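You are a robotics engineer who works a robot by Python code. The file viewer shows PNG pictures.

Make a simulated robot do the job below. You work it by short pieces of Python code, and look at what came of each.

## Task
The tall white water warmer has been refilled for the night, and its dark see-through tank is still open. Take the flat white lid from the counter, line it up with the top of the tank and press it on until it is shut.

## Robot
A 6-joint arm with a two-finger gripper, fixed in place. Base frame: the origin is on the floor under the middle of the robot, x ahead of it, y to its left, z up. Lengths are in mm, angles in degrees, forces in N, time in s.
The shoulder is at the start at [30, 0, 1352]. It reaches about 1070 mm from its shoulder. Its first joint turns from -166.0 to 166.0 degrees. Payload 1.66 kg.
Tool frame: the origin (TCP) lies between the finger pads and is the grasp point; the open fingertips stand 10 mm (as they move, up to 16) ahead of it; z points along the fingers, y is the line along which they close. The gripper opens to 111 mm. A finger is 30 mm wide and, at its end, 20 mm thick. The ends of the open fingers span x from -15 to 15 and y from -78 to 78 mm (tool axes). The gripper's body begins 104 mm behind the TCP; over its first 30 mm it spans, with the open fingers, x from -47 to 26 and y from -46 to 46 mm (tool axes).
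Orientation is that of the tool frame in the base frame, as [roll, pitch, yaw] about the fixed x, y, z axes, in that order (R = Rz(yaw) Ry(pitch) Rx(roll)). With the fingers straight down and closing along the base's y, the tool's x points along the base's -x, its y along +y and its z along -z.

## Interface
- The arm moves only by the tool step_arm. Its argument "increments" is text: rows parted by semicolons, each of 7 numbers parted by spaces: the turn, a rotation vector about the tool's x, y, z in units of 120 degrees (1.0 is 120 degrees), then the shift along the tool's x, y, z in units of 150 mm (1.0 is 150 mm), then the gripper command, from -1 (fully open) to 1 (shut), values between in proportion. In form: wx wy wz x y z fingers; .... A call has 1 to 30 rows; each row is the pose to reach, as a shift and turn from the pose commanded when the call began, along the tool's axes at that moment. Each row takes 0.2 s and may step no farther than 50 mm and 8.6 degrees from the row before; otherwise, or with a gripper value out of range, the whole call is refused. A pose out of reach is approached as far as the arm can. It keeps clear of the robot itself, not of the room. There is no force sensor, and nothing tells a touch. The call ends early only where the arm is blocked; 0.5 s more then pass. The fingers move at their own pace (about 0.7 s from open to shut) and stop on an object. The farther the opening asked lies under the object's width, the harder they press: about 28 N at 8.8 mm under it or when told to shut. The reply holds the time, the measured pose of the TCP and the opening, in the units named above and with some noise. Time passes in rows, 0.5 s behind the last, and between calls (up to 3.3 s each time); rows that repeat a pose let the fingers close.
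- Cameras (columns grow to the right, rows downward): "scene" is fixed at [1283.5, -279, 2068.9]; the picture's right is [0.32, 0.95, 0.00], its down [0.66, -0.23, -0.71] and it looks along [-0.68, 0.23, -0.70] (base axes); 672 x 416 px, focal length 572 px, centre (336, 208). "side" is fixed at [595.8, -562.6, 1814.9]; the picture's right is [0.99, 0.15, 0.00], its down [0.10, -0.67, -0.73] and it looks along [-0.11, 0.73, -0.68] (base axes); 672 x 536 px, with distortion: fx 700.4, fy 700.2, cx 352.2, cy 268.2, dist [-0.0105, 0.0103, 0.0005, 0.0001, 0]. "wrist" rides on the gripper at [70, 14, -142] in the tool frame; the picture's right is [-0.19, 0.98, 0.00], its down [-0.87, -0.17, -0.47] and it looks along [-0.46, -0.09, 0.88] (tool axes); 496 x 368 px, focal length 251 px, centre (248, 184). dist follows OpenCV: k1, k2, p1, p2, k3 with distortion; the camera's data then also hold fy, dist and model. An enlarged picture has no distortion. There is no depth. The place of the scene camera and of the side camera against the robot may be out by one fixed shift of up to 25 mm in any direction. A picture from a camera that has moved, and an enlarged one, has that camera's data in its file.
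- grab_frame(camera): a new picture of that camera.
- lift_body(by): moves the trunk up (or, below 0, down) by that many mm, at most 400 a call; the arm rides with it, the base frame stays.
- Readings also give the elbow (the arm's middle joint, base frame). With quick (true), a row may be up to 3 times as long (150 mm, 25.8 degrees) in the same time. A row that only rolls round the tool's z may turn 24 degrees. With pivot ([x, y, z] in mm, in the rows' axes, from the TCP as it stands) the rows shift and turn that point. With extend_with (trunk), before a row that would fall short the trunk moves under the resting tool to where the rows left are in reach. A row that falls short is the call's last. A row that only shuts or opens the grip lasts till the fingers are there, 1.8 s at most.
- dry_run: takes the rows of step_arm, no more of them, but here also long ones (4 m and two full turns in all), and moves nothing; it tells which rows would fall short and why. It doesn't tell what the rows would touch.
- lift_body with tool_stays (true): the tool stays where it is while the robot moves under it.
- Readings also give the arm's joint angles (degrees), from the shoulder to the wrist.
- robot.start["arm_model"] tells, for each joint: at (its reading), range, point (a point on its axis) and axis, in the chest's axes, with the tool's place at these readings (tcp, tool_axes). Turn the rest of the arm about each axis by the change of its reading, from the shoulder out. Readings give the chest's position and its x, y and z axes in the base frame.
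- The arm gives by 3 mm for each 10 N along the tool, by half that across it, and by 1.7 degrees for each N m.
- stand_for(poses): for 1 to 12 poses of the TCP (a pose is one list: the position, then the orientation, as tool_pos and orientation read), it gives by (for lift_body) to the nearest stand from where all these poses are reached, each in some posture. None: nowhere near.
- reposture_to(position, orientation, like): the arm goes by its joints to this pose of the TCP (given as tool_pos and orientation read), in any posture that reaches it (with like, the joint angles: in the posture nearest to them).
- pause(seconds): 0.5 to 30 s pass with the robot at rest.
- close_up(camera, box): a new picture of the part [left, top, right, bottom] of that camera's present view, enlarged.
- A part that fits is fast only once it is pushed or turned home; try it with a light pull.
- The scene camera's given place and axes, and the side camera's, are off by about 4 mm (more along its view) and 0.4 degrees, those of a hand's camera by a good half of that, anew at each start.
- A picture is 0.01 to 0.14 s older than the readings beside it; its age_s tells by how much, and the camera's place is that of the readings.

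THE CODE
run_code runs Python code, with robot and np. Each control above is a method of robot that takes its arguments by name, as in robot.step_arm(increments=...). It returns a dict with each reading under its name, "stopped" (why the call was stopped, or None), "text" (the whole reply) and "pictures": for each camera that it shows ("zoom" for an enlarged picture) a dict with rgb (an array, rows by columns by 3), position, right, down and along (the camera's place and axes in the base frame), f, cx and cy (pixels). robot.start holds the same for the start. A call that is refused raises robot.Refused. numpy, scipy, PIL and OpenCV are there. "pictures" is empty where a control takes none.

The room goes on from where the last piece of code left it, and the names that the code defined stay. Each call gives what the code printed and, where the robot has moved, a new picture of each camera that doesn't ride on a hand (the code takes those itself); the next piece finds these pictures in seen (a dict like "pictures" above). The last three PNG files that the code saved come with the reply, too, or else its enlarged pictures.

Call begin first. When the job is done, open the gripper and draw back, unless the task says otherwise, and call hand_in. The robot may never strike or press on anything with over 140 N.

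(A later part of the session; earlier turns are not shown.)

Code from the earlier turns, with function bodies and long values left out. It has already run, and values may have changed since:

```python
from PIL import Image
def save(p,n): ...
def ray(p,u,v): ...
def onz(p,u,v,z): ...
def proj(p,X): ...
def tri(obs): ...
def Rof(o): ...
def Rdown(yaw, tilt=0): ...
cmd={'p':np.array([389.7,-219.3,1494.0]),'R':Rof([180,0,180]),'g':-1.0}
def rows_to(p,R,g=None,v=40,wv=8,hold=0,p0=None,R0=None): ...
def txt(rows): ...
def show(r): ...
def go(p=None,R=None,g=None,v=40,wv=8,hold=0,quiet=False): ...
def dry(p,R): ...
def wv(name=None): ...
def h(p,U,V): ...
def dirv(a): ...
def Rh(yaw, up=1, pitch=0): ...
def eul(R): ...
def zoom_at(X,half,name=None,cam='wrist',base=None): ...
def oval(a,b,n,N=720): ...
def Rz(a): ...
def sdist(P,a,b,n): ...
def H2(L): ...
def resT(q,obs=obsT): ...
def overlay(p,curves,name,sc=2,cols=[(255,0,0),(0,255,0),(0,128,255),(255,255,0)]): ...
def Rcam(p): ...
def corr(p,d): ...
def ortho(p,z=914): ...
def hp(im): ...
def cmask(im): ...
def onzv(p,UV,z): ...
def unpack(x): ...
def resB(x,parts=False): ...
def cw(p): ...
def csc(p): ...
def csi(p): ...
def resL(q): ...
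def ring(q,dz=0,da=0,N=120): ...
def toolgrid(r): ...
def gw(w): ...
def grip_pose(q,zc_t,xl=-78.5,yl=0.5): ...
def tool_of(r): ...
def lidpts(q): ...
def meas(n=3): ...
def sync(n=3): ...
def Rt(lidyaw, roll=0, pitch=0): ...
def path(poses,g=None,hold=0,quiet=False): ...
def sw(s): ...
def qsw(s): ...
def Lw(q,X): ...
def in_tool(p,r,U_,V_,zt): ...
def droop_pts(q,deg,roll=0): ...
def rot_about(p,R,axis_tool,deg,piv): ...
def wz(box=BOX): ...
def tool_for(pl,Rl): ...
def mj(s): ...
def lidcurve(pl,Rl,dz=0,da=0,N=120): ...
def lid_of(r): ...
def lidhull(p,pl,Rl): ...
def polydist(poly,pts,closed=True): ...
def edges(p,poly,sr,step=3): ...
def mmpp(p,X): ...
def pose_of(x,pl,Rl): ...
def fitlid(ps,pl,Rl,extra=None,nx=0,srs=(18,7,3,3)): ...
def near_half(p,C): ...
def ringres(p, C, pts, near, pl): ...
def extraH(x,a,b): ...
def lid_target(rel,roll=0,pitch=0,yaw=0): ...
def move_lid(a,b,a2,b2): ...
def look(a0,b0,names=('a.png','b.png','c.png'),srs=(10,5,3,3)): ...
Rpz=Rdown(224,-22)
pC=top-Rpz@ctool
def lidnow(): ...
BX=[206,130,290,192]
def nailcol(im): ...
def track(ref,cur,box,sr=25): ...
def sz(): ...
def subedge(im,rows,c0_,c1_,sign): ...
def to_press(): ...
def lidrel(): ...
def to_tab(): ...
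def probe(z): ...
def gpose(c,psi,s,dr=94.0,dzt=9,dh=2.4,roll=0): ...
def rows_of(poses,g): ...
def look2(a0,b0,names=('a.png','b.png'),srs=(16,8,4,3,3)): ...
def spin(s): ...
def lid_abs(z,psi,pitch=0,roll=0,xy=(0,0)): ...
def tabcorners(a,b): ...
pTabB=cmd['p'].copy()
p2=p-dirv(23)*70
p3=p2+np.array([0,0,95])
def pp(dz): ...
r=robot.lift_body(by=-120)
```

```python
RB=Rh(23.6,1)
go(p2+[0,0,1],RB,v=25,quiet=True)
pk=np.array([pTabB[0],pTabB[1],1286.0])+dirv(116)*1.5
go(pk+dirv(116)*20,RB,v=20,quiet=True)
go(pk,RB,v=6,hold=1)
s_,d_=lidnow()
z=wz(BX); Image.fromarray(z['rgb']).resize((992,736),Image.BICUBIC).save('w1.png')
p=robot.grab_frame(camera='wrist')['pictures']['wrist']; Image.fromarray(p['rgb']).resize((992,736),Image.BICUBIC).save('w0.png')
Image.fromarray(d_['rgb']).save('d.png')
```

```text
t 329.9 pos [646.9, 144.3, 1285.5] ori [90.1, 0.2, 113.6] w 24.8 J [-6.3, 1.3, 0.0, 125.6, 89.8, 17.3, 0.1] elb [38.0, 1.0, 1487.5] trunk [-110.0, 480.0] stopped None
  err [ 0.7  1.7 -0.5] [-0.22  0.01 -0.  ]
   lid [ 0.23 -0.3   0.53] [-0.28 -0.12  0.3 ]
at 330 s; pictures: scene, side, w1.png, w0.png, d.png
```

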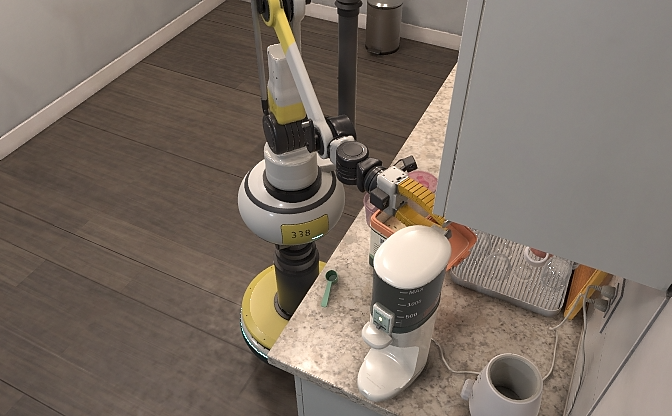

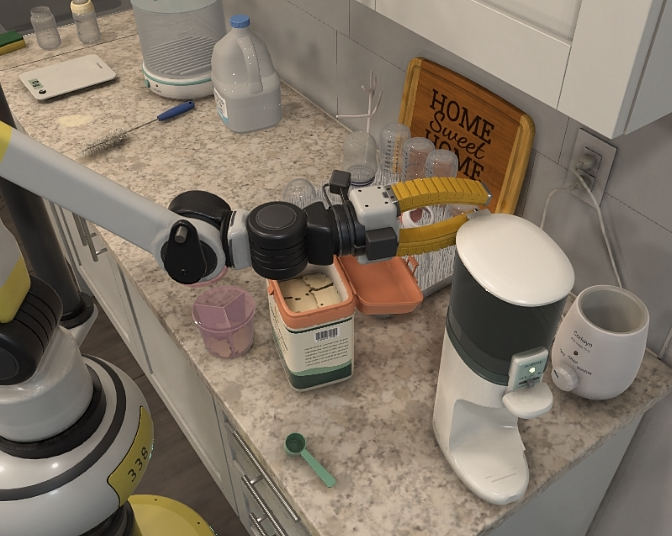

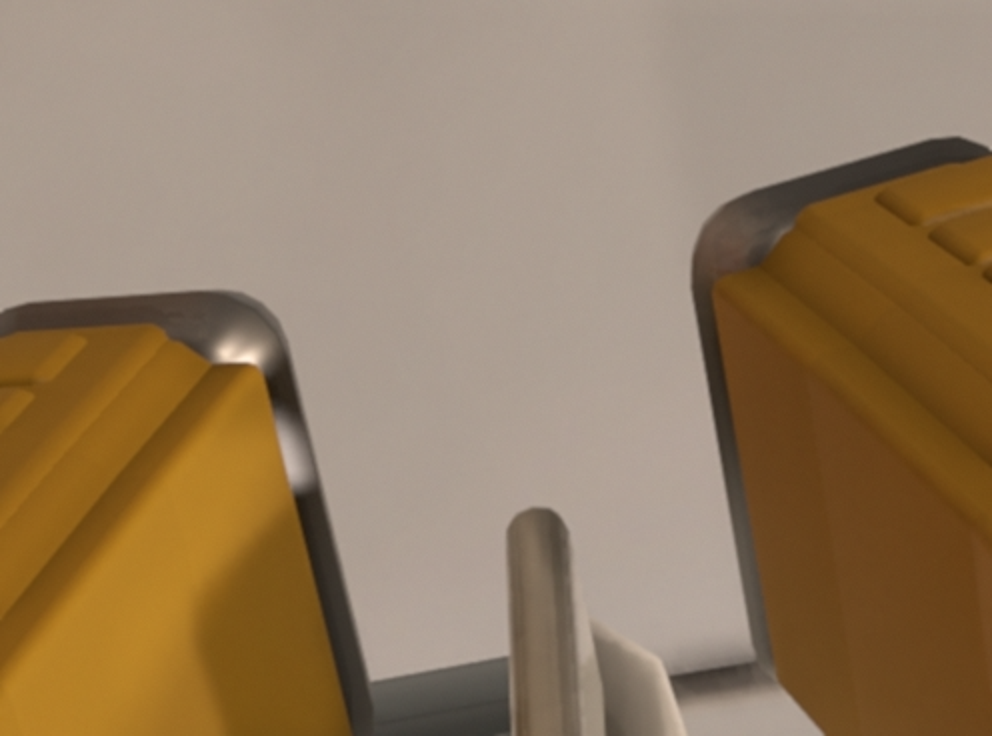

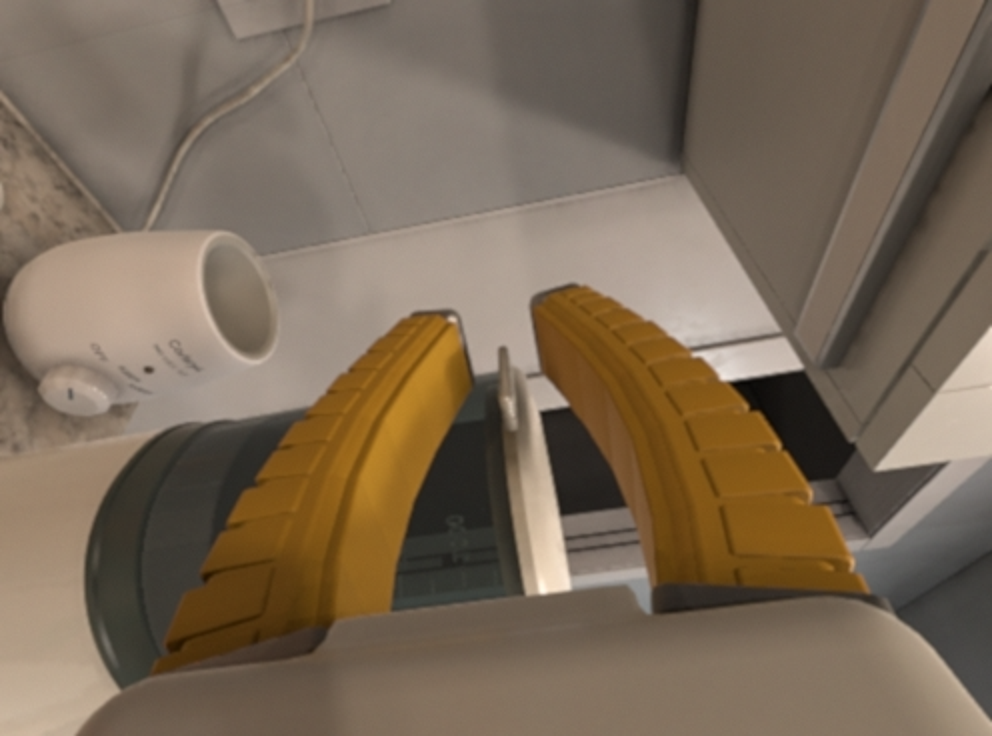

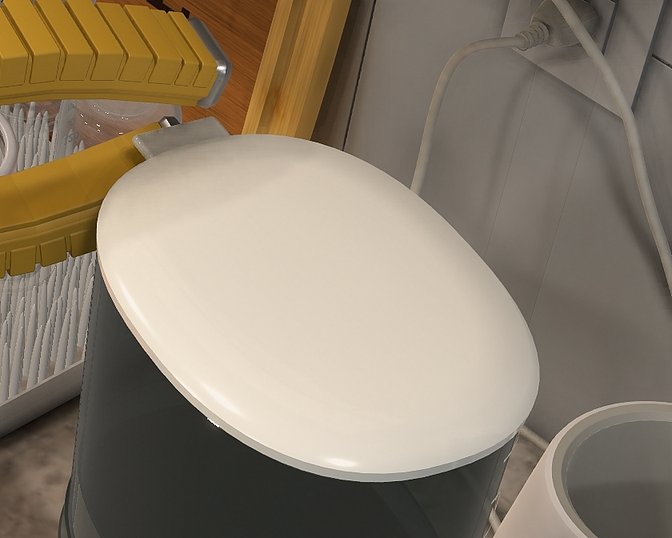

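```python
z=wz([205,180,305,255]); Image.fromarray(z['rgb']).resize((992,744),Image.BICUBIC).save('w2.png')
z=wz([210,230,310,305]); Image.fromarray(z['rgb']).resize((992,744),Image.BICUBIC).save('w3.png')
```

```text
at 330 s; pictures: w2.png, w3.png
```

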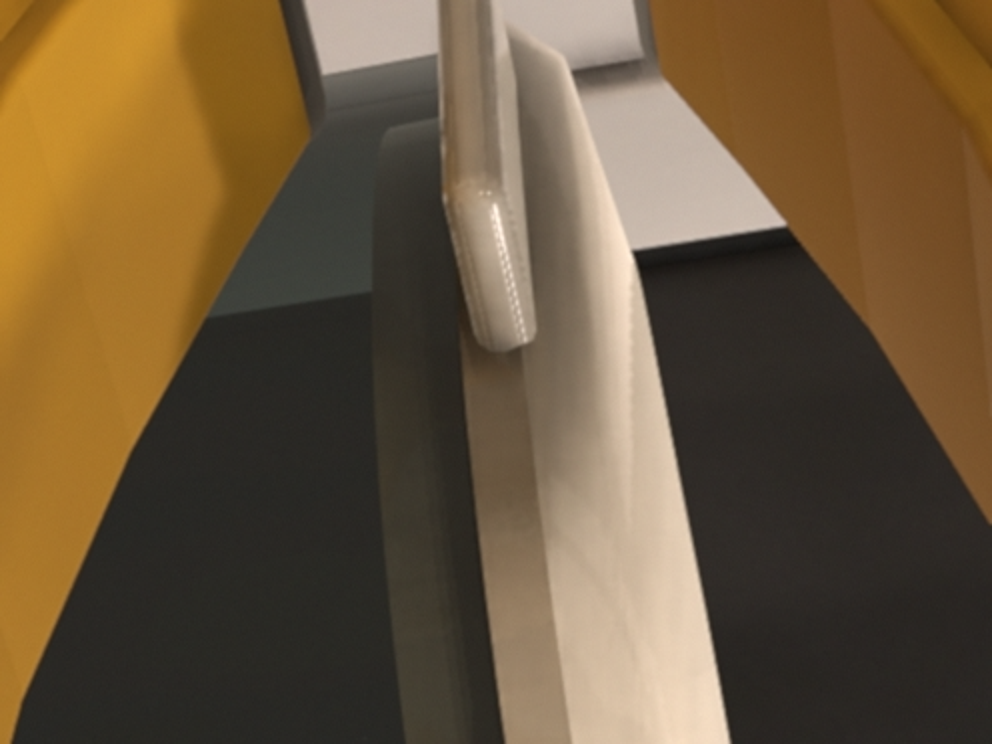

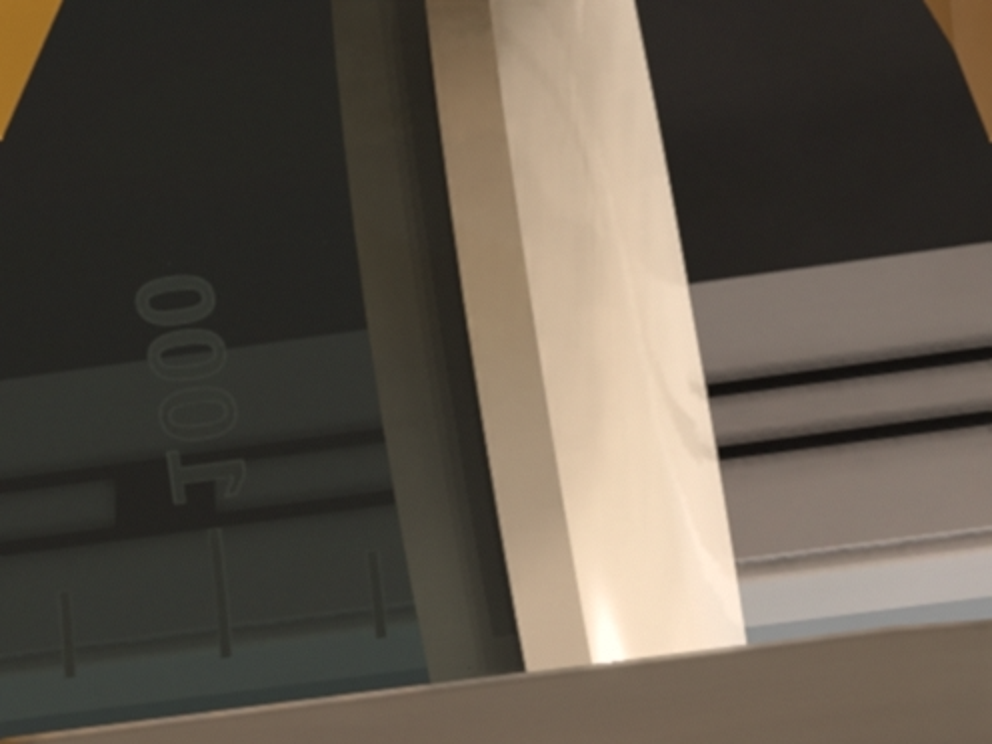

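```python
ims=[]
for zz in (1290,1292,1294,1295,1296,1297,1298):
    r=go([pk[0],pk[1],zz],RB,v=2,hold=1,quiet=True)
    z=wz(BX); im=z['rgb']
    fe=subedge(im,range(180,230,5),120,200,+1)
    print(zz,np.round(r['tool_pos'],1),round(r['gripper_width'] if 'gripper_width' in r else -1,1),'finger',round(fe,2))
    s_,d_=lidnow()
    ims.append(im)
Image.fromarray(np.vstack([np.hstack(ims[1:4]),np.hstack(ims[4:7])])).save('seq.png')
Image.fromarray(d_['rgb']).save('d.png')
```

```text
1290 [ 646.4  142.5 1288.4] -1 finger 145.28
   lid [ 0.25 -0.32  0.53] [-0.29 -0.12  0.3 ]
1292 [ 645.6  142.3 1292.3] -1 finger 145.05
   lid [ 0.25 -0.31  0.53] [-0.29 -0.12  0.29]
1294 [ 645.4  143.2 1293.6] -1 finger 145.04
   lid [ 0.24 -0.31  0.53] [-0.3  -0.13  0.28]
1295 [ 645.7  143.7 1294.5] -1 finger 145.05
   lid [ 0.25 -0.32  0.53] [-0.3  -0.13  0.3 ]
1296 [ 648.5  143.1 1295.3] -1 finger 144.79
   lid [ 0.26 -0.31  0.54] [-0.3  -0.15  0.32]
1297 [ 646.7  143.2 1296.3] -1 finger 144.72
   lid [ 0.24 -0.34  0.9 ] [-0.32 -0.42  0.29]
1298 [ 647.   142.4 1296.4] -1 finger 144.75
   lid [ 0.17 -0.37  1.46] [-0.38 -0.81  0.18]
at 334 s; pictures: scene, side, seq.png, d.png
```

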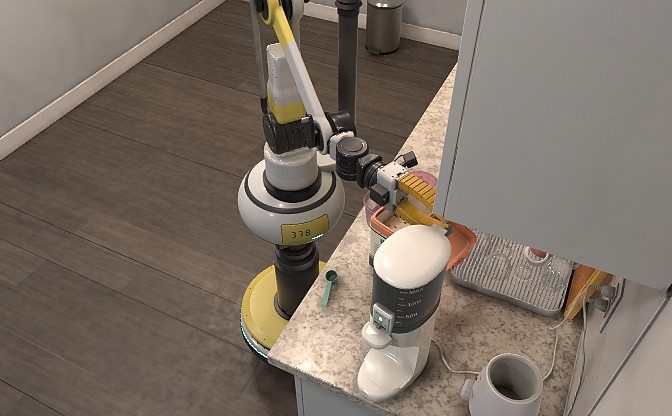

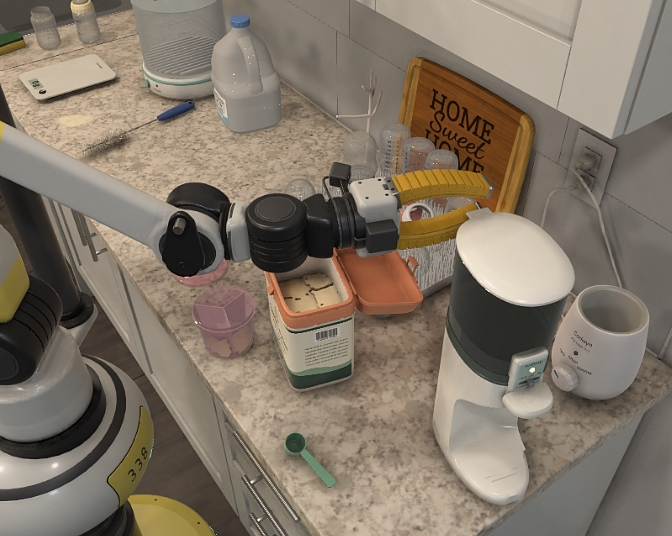

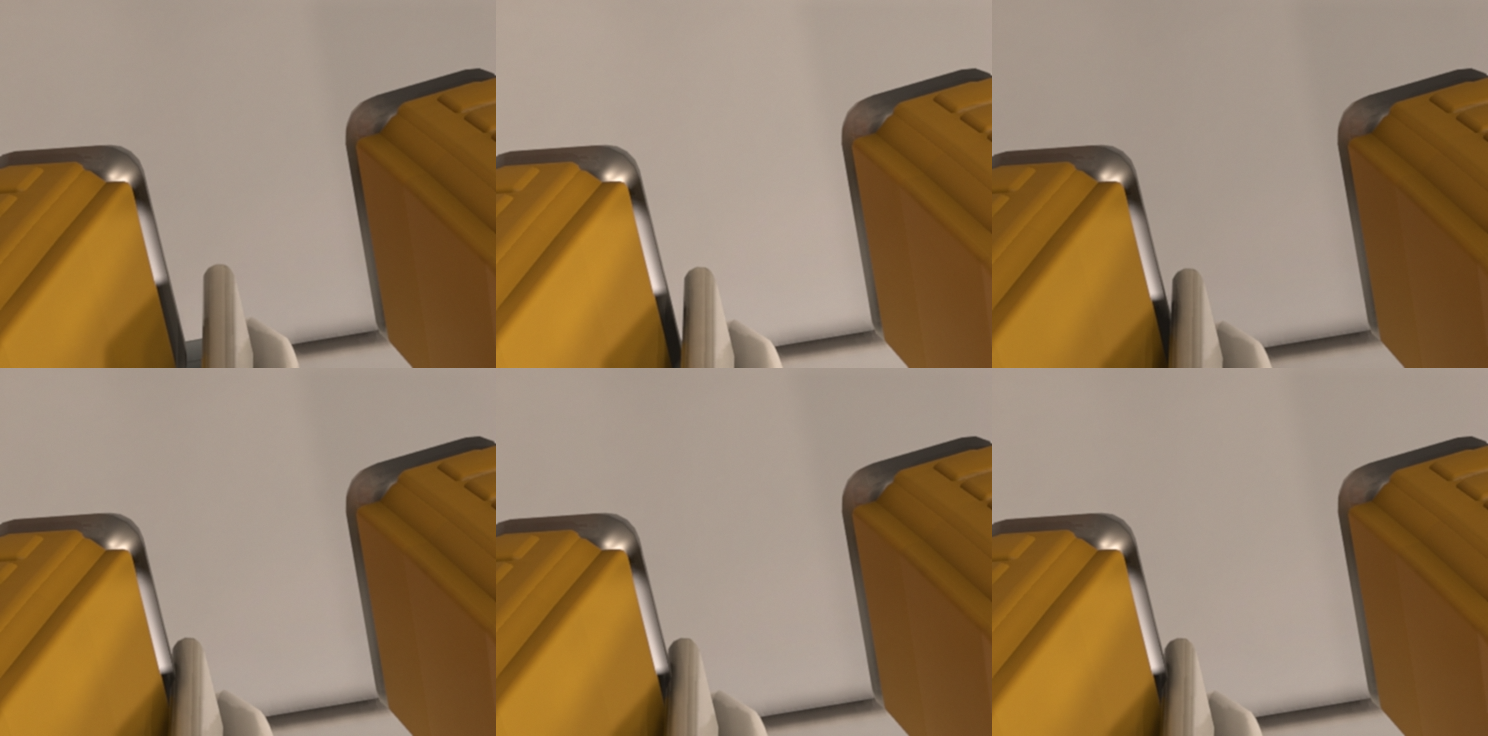

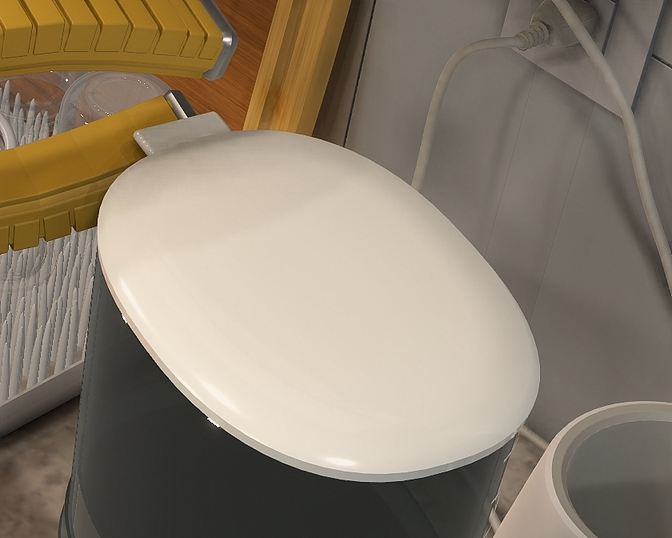

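```python
def fine(z0,z1,step=0.2):
    out=[]
    for zz in np.arange(z0,z1+1e-6,step):
        r=go([pk[0],pk[1],zz],RB,v=2,hold=0,quiet=True)
        im=wz(BX)['rgb']
        fe=subedge(im,range(180,230,2),120,200,+1)
        ue=subedge(im,range(130,230,2),330,400,-1)
        te=subedge(im,range(278,305,1),190,260,+1)
        l=lidrel()
        out.append((zz,fe,ue,te,l[2],l[4]))
        print('%.1f lower %.2f upper %.2f tab %.2f lidz %.2f pitch %.2f'%out[-1])
    return np.array(out)
for zz in (1297,1296,1295,1294): go([pk[0],pk[1],zz],RB,v=2,quiet=True)
base=fine(1295,1297.4)
```

```text
1295.0 lower 144.44 upper 350.96 tab 207.65 lidz 0.54 pitch -0.14
1295.2 lower 145.09 upper 350.96 tab 207.36 lidz 0.52 pitch -0.14
1295.4 lower 144.44 upper 350.96 tab 207.38 lidz 0.52 pitch -0.16
1295.6 lower 144.44 upper 350.96 tab 207.20 lidz 0.51 pitch -0.14
1295.8 lower 142.75 upper 351.79 tab 200.34 lidz 0.53 pitch -0.16
1296.0 lower 143.00 upper 351.59 tab 200.43 lidz 0.52 pitch -0.15
1296.2 lower 143.62 upper 351.57 tab 200.25 lidz 0.53 pitch -0.15
1296.4 lower 143.62 upper 351.57 tab 200.64 lidz 0.53 pitch -0.15
1296.6 lower 142.99 upper 351.57 tab 200.46 lidz 0.52 pitch -0.15
1296.8 lower 144.01 upper 351.30 tab 200.57 lidz 0.89 pitch -0.44
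1297.0 lower 143.50 upper 351.20 tab 201.39 lidz 1.00 pitch -0.50
1297.2 lower 143.52 upper 351.19 tab 201.34 lidz 1.00 pitch -0.53
1297.4 lower 143.51 upper 351.19 tab 201.05 lidz 1.01 pitch -0.54
at 340 s; pictures: scene, side, 975_zoom.png, 977_zoom.png, 979_zoom.png
```

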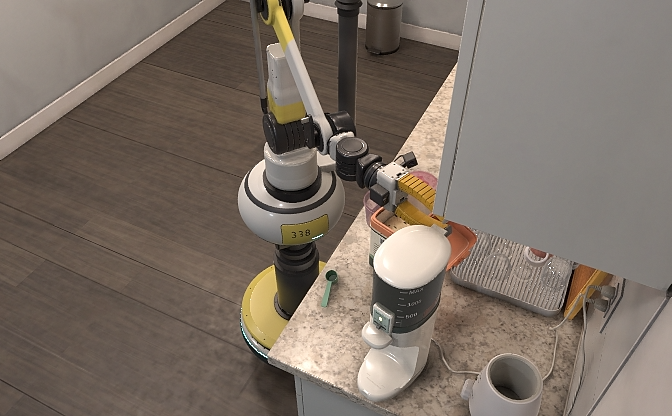

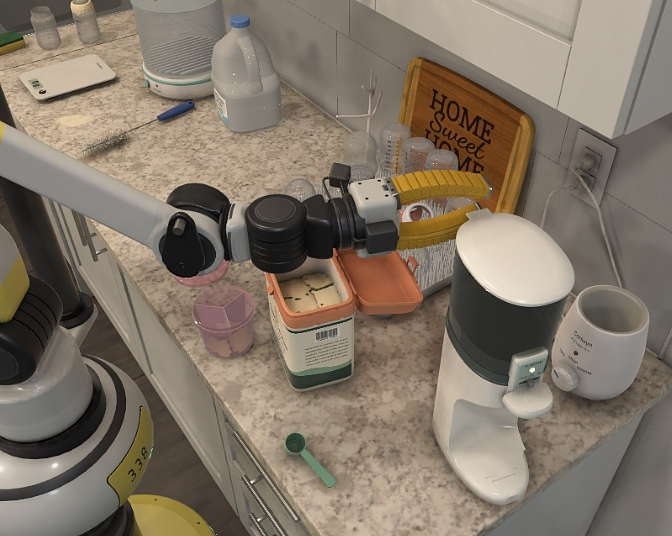

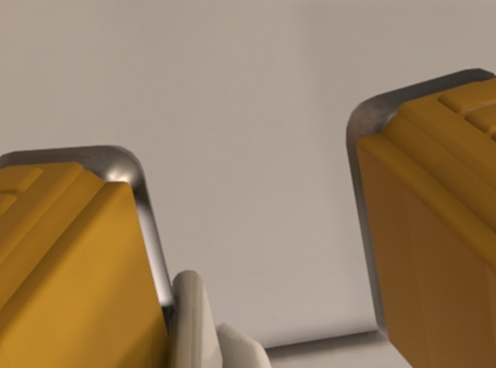

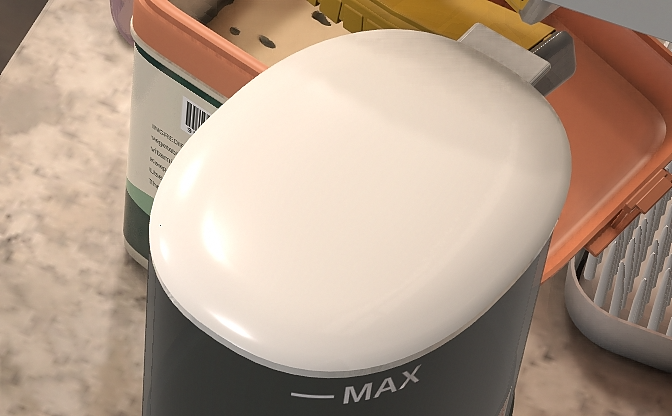

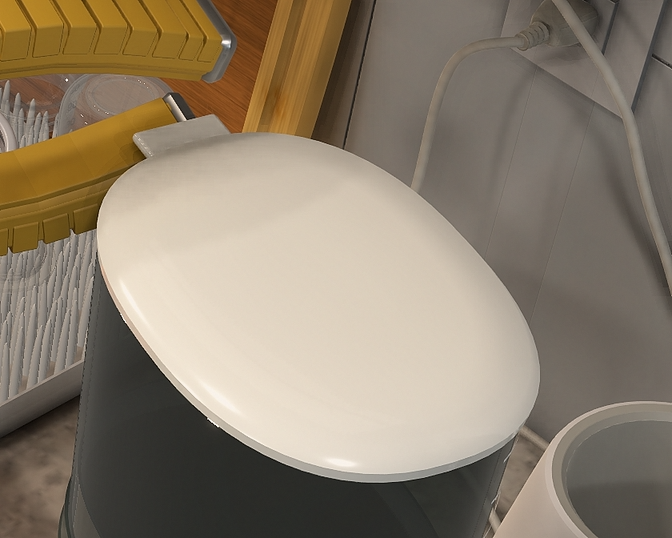

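```python
import cv2
def lk(ref,im,box):
    x0,y0,x1,y1=box
    f=lambda I: cv2.GaussianBlur(I.astype(np.float32).mean(2)*0+ (I[...,0].astype(np.float32)+I[...,2].astype(np.float32))/2,(0,0),1.5)
    A=f(ref);B=f(im)
    W=np.array([[1,0,x0],[0,1,y0]],np.float32)
    cc,W=cv2.findTransformECC(A[y0:y1,x0:x1].copy(),B,W,cv2.MOTION_TRANSLATION,(3,100,1e-6),None,1)
    return W[0,2]-x0,W[1,2]-y0
for zz in (1296,1295,1294,1293): go([pk[0],pk[1],zz],RB,v=2,quiet=True)
go([pk[0],pk[1],1294.5],RB,v=2,hold=1,quiet=True)
ref=wz(BX)['rgb']
def meas(tag):
    im=wz(BX)['rgb']
    L=lk(ref,im,(20,130,165,215)); U=lk(ref,im,(330,60,480,200))
    te=subedge(im,range(280,305,1),190,260,+1)
    l=lidrel()
    print(tag,'lower %.2f %.2f upper %.2f %.2f tab %.2f'%(*L,*U,te),l)
    return im
meas('start')
tot=0
for i in range(12):
    try:
        r=robot.lift_body(by=0.25)
    except robot.Refused as e:
        print('refused',e); break
    cmd['p'][2]+=0.25; tot+=0.25
    meas('%.2f'%tot)
show(r)
```

```text
start lower 0.01 -0.01 upper -0.00 0.01 tab 213.78 [ 0.06 -0.22  0.53 -0.28 -0.13  0.32]
0.25 lower 0.00 -0.01 upper -0.01 0.00 tab 213.70 [ 0.06 -0.22  0.53 -0.27 -0.13  0.31]
0.50 lower 0.01 -0.00 upper -0.01 0.01 tab 213.51 [ 0.05 -0.22  0.53 -0.27 -0.13  0.3 ]
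0.75 lower -0.00 -0.03 upper 0.01 -0.00 tab 205.25 [ 0.06 -0.23  0.55 -0.29 -0.17  0.33]
1.00 lower 0.02 -0.01 upper 0.01 -0.02 tab 205.49 [ 0.06 -0.22  0.55 -0.29 -0.16  0.34]
1.25 lower 0.01 -0.02 upper 0.02 -0.01 tab 205.45 [ 0.06 -0.22  0.55 -0.29 -0.16  0.32]
1.50 lower 0.02 -0.02 upper 0.00 -0.01 tab 205.10 [ 0.05 -0.22  0.55 -0.3  -0.15  0.34]
1.75 lower 0.02 -0.01 upper 0.01 -0.02 tab 205.43 [ 0.05 -0.22  0.55 -0.29 -0.15  0.33]
2.00 lower -1.61 0.11 upper 1.30 -0.31 tab 199.42 [ 0.05 -0.24  0.54 -0.28 -0.15  0.32]
2.25 lower -1.28 0.05 upper 1.03 -0.24 tab 199.35 [ 0.04 -0.23  0.56 -0.28 -0.16  0.32]
2.50 lower -1.34 0.05 upper 1.07 -0.27 tab 198.56 [ 0.05 -0.23  0.56 -0.28 -0.15  0.32]
2.75 lower -1.35 0.05 upper 1.06 -0.25 tab 198.66 [ 0.04 -0.23  0.56 -0.29 -0.16  0.33]
3.00 lower -1.33 0.06 upper 1.06 -0.26 tab 198.48 [ 0.04 -0.24  0.55 -0.29 -0.14  0.29]
t 348.8 pos [646.2, 142.3, 1295.6] ori [90.1, 0.2, 113.5] w 24.8 J [-6.3, 0.2, 0.0, 123.5, 89.7, 17.2, 0.2] elb [32.0, -0.1, 1484.0] trunk [-112.0, 478.0] stopped None
at 349 s; pictures: scene, side, 1059_zoom.png, 1061_zoom.png, 1063_zoom.png
```

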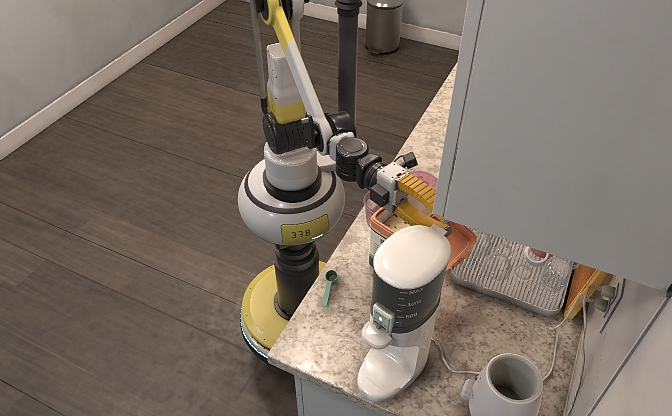

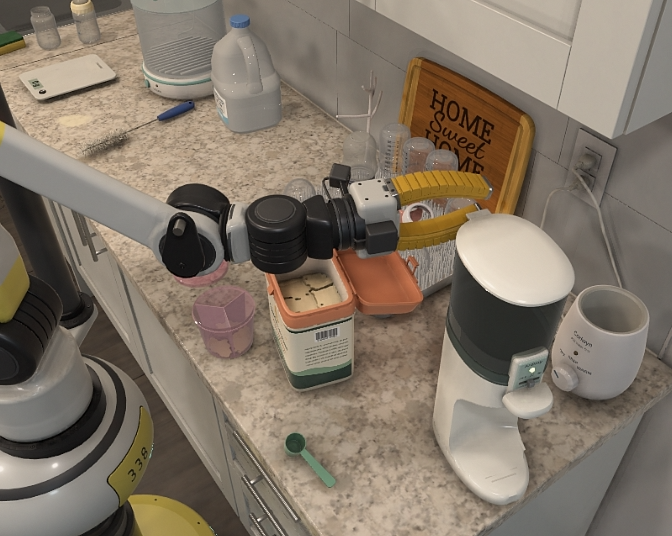

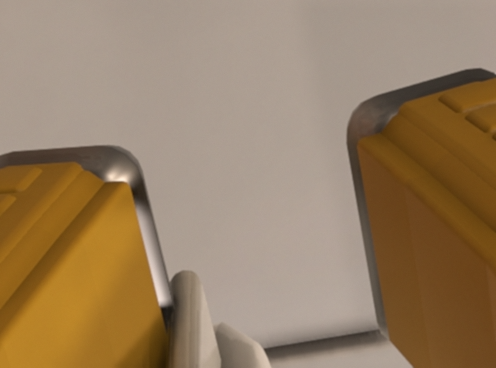

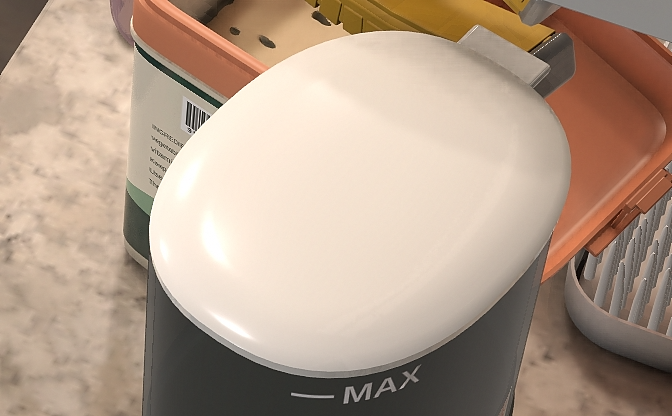

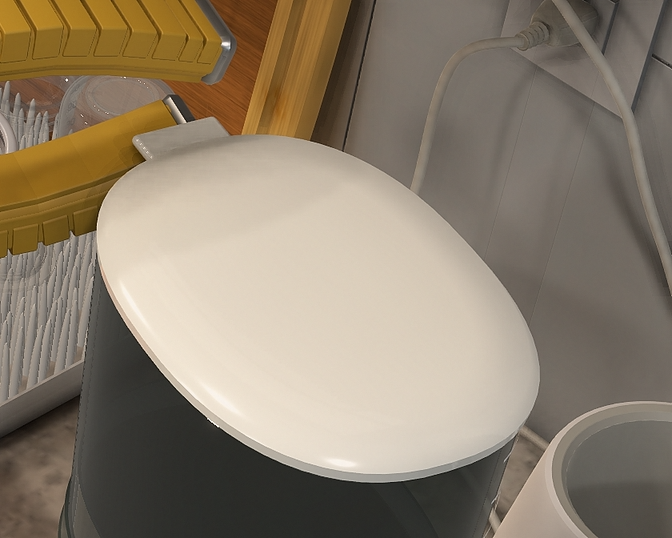

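```python
r=robot.lift_body(by=-3); cmd['p'][2]-=3
meas('off')
go([pk[0],pk[1],1287],RB,v=3,quiet=True)
go(pk+dirv(116)*22,RB,v=8,quiet=True)
go(p2,RB,v=25,quiet=True)
go(p3,RB,quiet=True)
go([600,-40,1380],Rh(10,1),g=1)
r=robot.lift_body(by=120); cmd['p'][2]+=120; show(r)
go([620,-40,1380],Rpz,g=1,wv=7)
go(pC+[0,0,16]-dirv(44)*40,Rpz,v=25,quiet=True)
go(pC+[0,0,8],Rpz,v=10,hold=1)
s_,d_=lidnow()
```

```text
off lower 0.03 0.01 upper -0.02 0.00 tab 216.02 [ 0.06 -0.22  0.53 -0.27 -0.14  0.31]
t 355.4 pos [597.3, -41.2, 1378.7] ori [90.2, -0.1, 100.1] w 0.0 J [14.6, -15.4, 0.0, 105.8, 89.7, 24.6, 0.3] elb [-66.6, 22.4, 1474.3] trunk [-109.0, 481.0] stopped None
  err [-2.7 -1.2 -1.3] [0.06 0.21 0.1 ]
t 357.5 pos [599.4, -39.9, 1498.0] ori [90.2, -0.1, 100.1] w 0.0 J [14.5, -15.5, 0.0, 105.8, 89.7, 24.5, 0.3] elb [-65.8, 24.8, 1591.9] trunk [-229.0, 361.0] stopped None
t 361.7 pos [617.6, -39.7, 1378.9] ori [179.7, 21.8, -136.2] w 0.0 J [11.4, 13.4, 0.0, 87.5, 18.3, 78.0, -57.3] elb [116.5, -19.0, 1592.8] trunk [-229.0, 361.0] stopped None
  err [-2.4  0.3 -1.1] [ 0.06  0.34 -0.09]
t 364.7 pos [698.0, 63.4, 1316.0] ori [179.7, 21.8, -136.3] w 0.0 J [0.1, 24.8, 0.0, 93.9, 15.7, 74.7, -46.1] elb [186.9, -0.7, 1571.0] trunk [-229.0, 361.0] stopped None
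  err [-1.4 -1.  -1.3] [ 0.06  0.34 -0.19]
   lid [ 0.07 -0.24  0.45] [-0.28 -0.07  0.37]
at 365 s; pictures: scene, side, 1070_zoom.png, 1081_zoom.png, 1083_zoom.png
```

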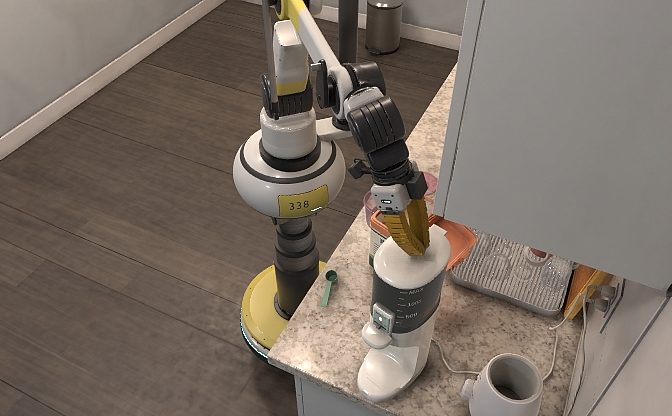

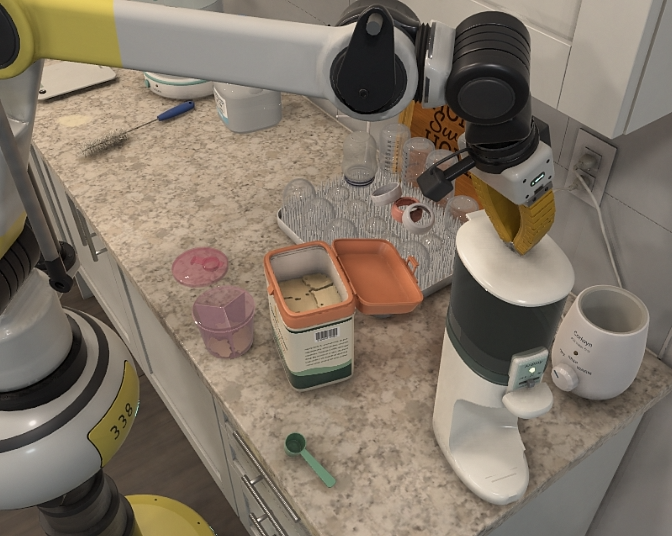

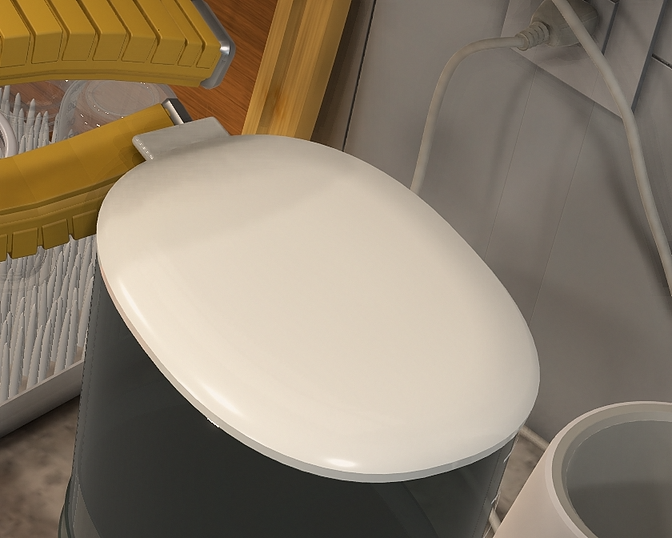

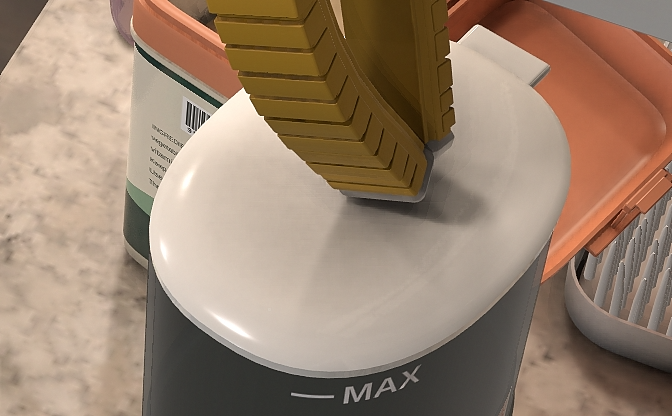

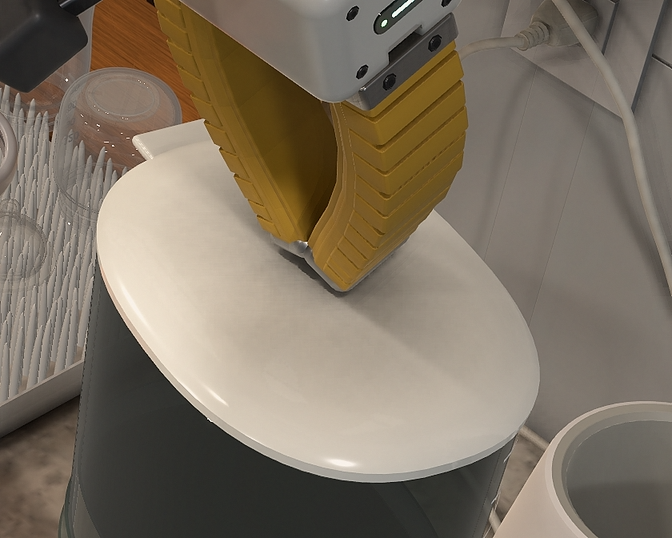

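```python
def pp(dz): return pC+np.array([0,0,dz])+dirv(44)*0.17*(2-dz)+dirv(10)*0.10*max(0,-4-dz)
for dz in (3,0,-3,-6,-9,-12,-15):
    r=go(pp(dz),Rpz,v=2,hold=0,quiet=True)
    e=np.array(r['tool_pos'])-pp(dz)
    print(dz,np.round(r['tool_pos'],1),np.round(e,1),r['stopped'],lidrel())
    if r['stopped']: break
go(hold=4,quiet=True)
path([(pp(dz),Rpz) for dz in (-13,-11,-9,-7,-5,-3,-1,1,4,8,12)])
s_,d_=lidnow()
```

```text
3 [ 697.9   64.8 1310.8] [-1.3  0.5 -1.5] None [ 0.09 -0.22  0.44 -0.26 -0.07  0.37]
0 [ 699.4   65.2 1309.2] [-0.2  0.6 -0.1] None [ 0.07 -0.24  0.46 -0.27 -0.08  0.37]
-3 [ 699.4   65.3 1308.8] [-0.6  0.3  2.5] None [ 0.08 -0.16  0.43 -0.26 -0.04  0.4 ]
-6 [ 698.1   65.8 1307.3] [-2.4  0.4  4. ] None [ 0.11  0.04  0.45 -0.31 -0.03  0.32]
-9 [ 698.4   66.  1306.9] [-2.8  0.2  6.6] None [ 0.13 -0.13  0.4  -0.25 -0.05  0.36]
-12 [ 699.2   65.  1306.4] [-2.7 -1.2  9.1] None [ 0.13 -0.11  0.42 -0.27 -0.05  0.36]
-15 [ 699.4   65.1 1305.9] [-3.1 -1.5 11.6] None [ 0.13 -0.11  0.41 -0.26 -0.05  0.36]
t 372.8 pos [696.6, 63.9, 1319.2] ori [179.7, 22.0, -136.4] w 0.0 J [0.2, 24.5, 0.0, 93.4, 15.8, 74.7, -46.1] elb [182.3, -1.7, 1571.6] trunk [-229.0, 361.0] stopped None
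  err [-1.5  0.7 -2.1] [ 0.2   0.19 -0.29]
   lid [ 0.1  -0.16  0.46] [-0.27 -0.09  0.38]
at 373 s; pictures: scene, side, 1119_zoom.png, 1123_zoom.png, 1125_zoom.png
```

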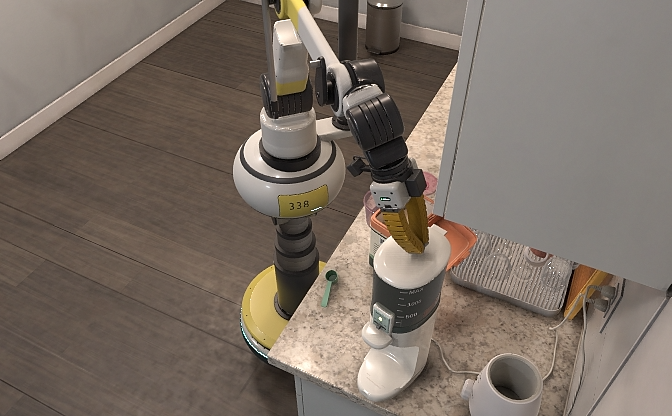

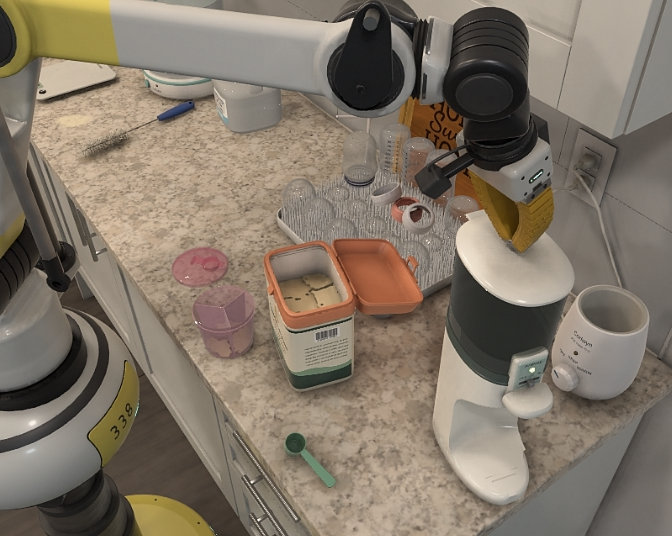

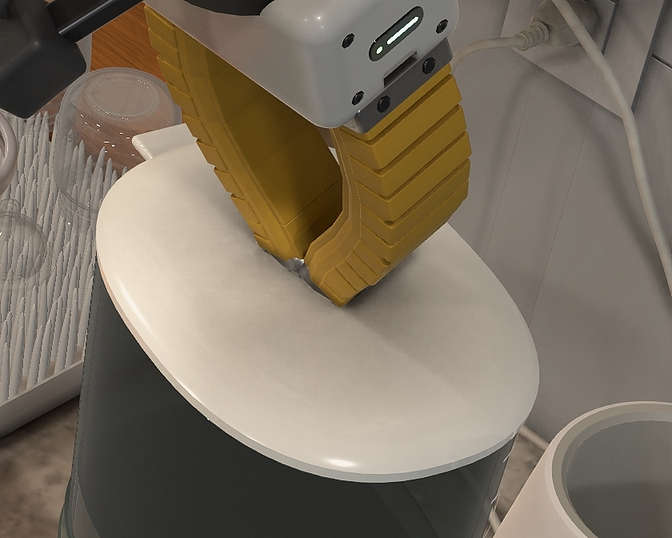

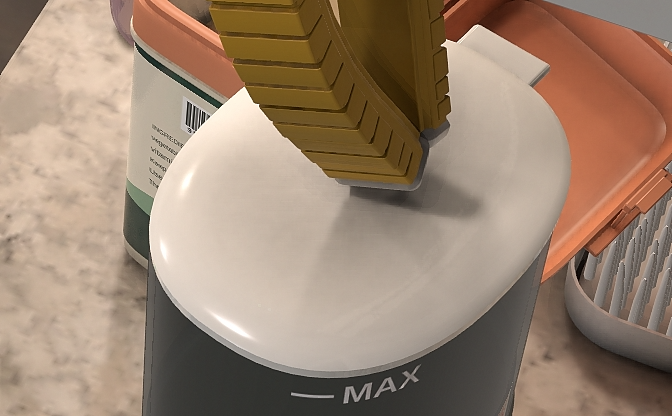

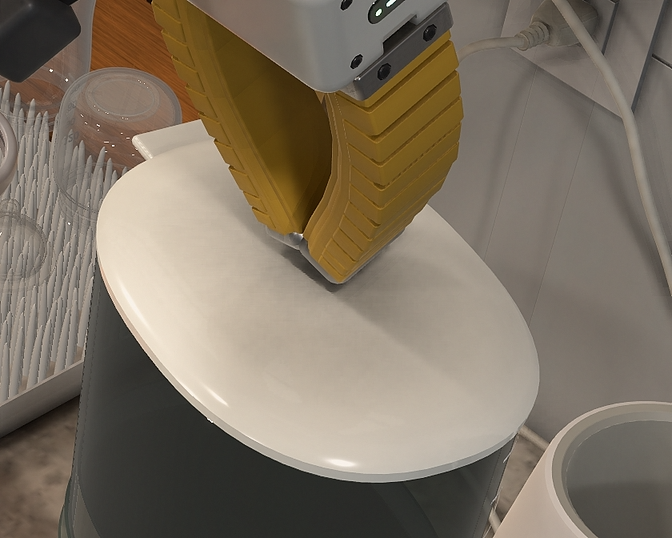

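```python
go(pC+[0,0,16]-dirv(44)*40,Rpz,v=15,quiet=True)
go([620,-40,1380],Rpz,v=25,quiet=True)
go([600,-40,1500],Rh(10,1),g=gw(24),wv=7,quiet=True)
r=robot.lift_body(by=-120); cmd['p'][2]-=120
go(p3,RB,quiet=True)
go(p2+[0,0,1],RB,v=25,quiet=True)
pk2=pk+dirv(116)*1.0
go(pk2+dirv(116)*20,RB,v=20,quiet=True)
go(pk2,RB,v=6,hold=1)
go([pk2[0],pk2[1],1292],RB,v=2,hold=1)
ref=wz(BX)['rgb']
def meas(tag):
    im=wz(BX)['rgb']
    L=lk(ref,im,(20,130,165,215)); U=lk(ref,im,(330,60,480,200))
    te=subedge(im,range(300,320,1),190,275,+1)
    l=lidrel()
    print(tag,'lower %.2f %.2f upper %.2f %.2f tab %.2f'%(*L,*U,te),l)
    return im,L,U,te,l
im,*_=meas('1292')
Image.fromarray(im).resize((992,736),Image.BICUBIC).save('w1.png')
```

```text
t 386.6 pos [644.8, 142.2, 1284.4] ori [89.9, 0.1, 113.6] w 25.0 J [-6.3, 1.2, 0.0, 126.0, 90.3, 17.3, -0.4] elb [38.4, -0.1, 1489.2] trunk [-109.0, 481.0] stopped None
  err [-1.  -1.3 -1.6] [-0.05 -0.13  0.  ]
t 387.5 pos [643.3, 143.2, 1290.9] ori [89.9, 0.1, 113.5] w 25.0 J [-6.4, 0.5, 0.0, 124.7, 90.2, 17.2, -0.3] elb [33.6, 0.9, 1489.2] trunk [-109.0, 481.0] stopped None
  err [-2.5 -0.3 -1.1] [-0.05 -0.13 -0.1 ]
1292 lower 0.00 0.02 upper 0.01 -0.01 tab 247.31 [ 0.09 -0.17  0.56 -0.27 -0.16  0.31]
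at 388 s; pictures: scene, side, w1.png
```

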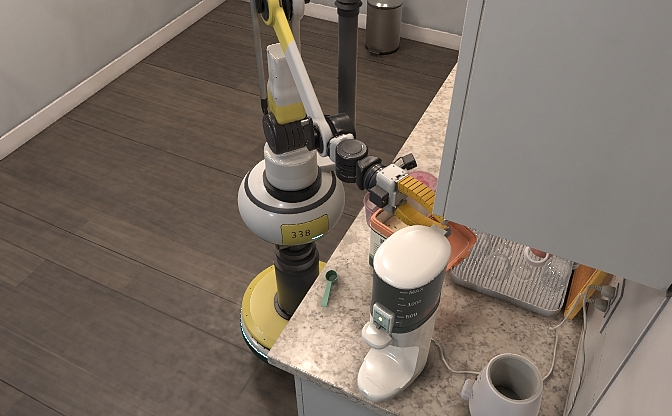

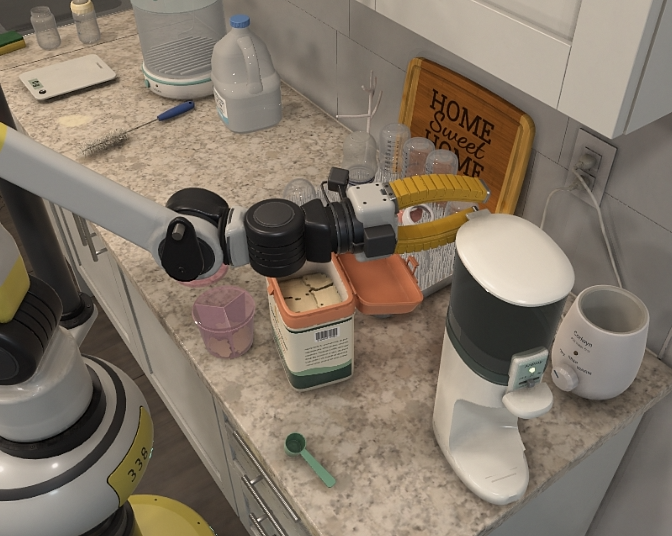

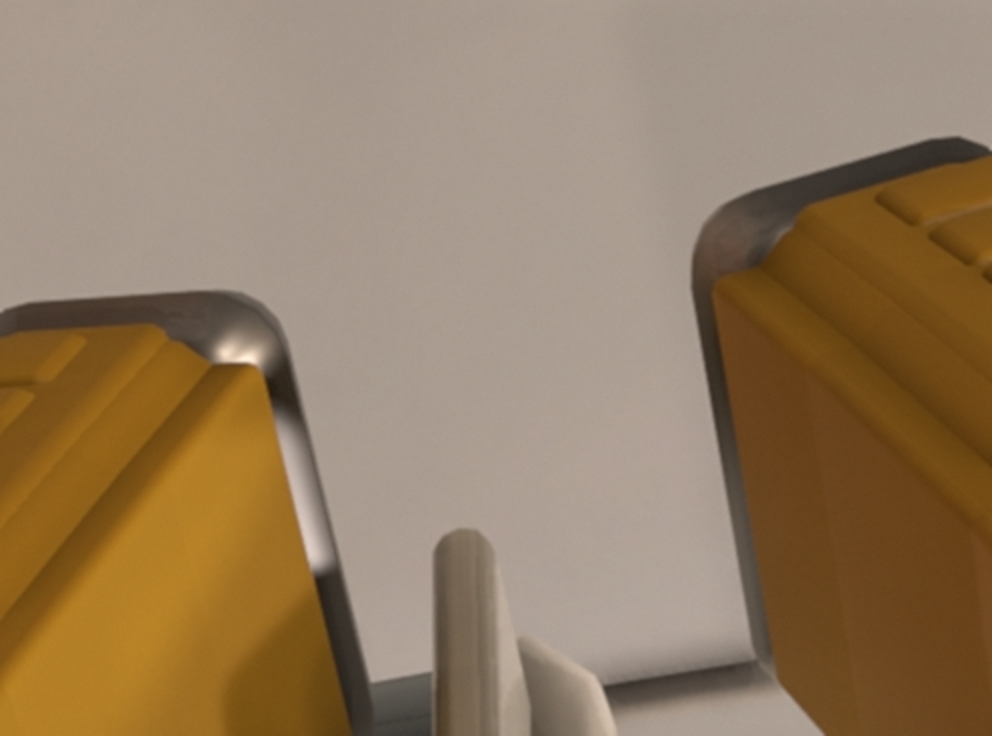

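```python
def meas(tag):
    im=wz(BX)['rgb']
    L=lk(ref,im,(20,130,165,215)); U=lk(ref,im,(330,60,480,200))
    te=subedge(im,range(280,305,1),190,275,+1)
    l=lidrel()
    print(tag,'lower %.2f %.2f upper %.2f %.2f tab %.2f'%(*L,*U,te),l)
    return im,L,U,te,l
zz=1292
im,L,U,te,l=meas(zz)
for i in range(16):
    if te<211 or U[0]>0.15: break
    zz+= 1.0 if te>228 else 0.3
    go([pk2[0],pk2[1],zz],RB,v=2,hold=0,quiet=True)
    im,L,U,te,l=meas(round(zz,1))
Image.fromarray(im).resize((992,736),Image.BICUBIC).save('w1.png')
```

```text
1292 lower 0.01 0.01 upper -0.01 -0.00 tab 246.55 [ 0.08 -0.17  0.56 -0.27 -0.16  0.31]
1293.0 lower -0.01 -0.03 upper 0.00 0.02 tab 237.80 [ 0.07 -0.16  0.57 -0.26 -0.15  0.31]
1294.0 lower 0.01 -0.02 upper 0.02 0.02 tab 229.23 [ 0.08 -0.16  0.56 -0.26 -0.15  0.32]
1295.0 lower 0.03 -0.06 upper 0.01 0.02 tab 221.20 [ 0.09 -0.16  0.55 -0.28 -0.16  0.33]
1295.3 lower 0.04 -0.02 upper 0.02 0.01 tab 221.24 [ 0.08 -0.16  0.56 -0.28 -0.15  0.3 ]
1295.6 lower 0.32 0.02 upper 0.01 0.01 tab 221.17 [ 0.07 -0.16  0.56 -0.27 -0.15  0.31]
1295.9 lower 0.03 -0.04 upper 0.04 -0.01 tab 213.15 [ 0.09 -0.15  0.54 -0.27 -0.15  0.35]
1296.2 lower 0.05 -0.04 upper 0.04 0.01 tab 212.87 [ 0.09 -0.17  0.55 -0.28 -0.17  0.33]
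1296.5 lower 0.02 -0.05 upper 0.03 -0.00 tab 212.92 [ 0.08 -0.16  0.56 -0.26 -0.15  0.32]
1296.8 lower 0.04 -0.04 upper 0.04 -0.01 tab 204.96 [ 0.09 -0.18  0.55 -0.28 -0.16  0.32]
at 391 s; pictures: scene, side, w1.png
```

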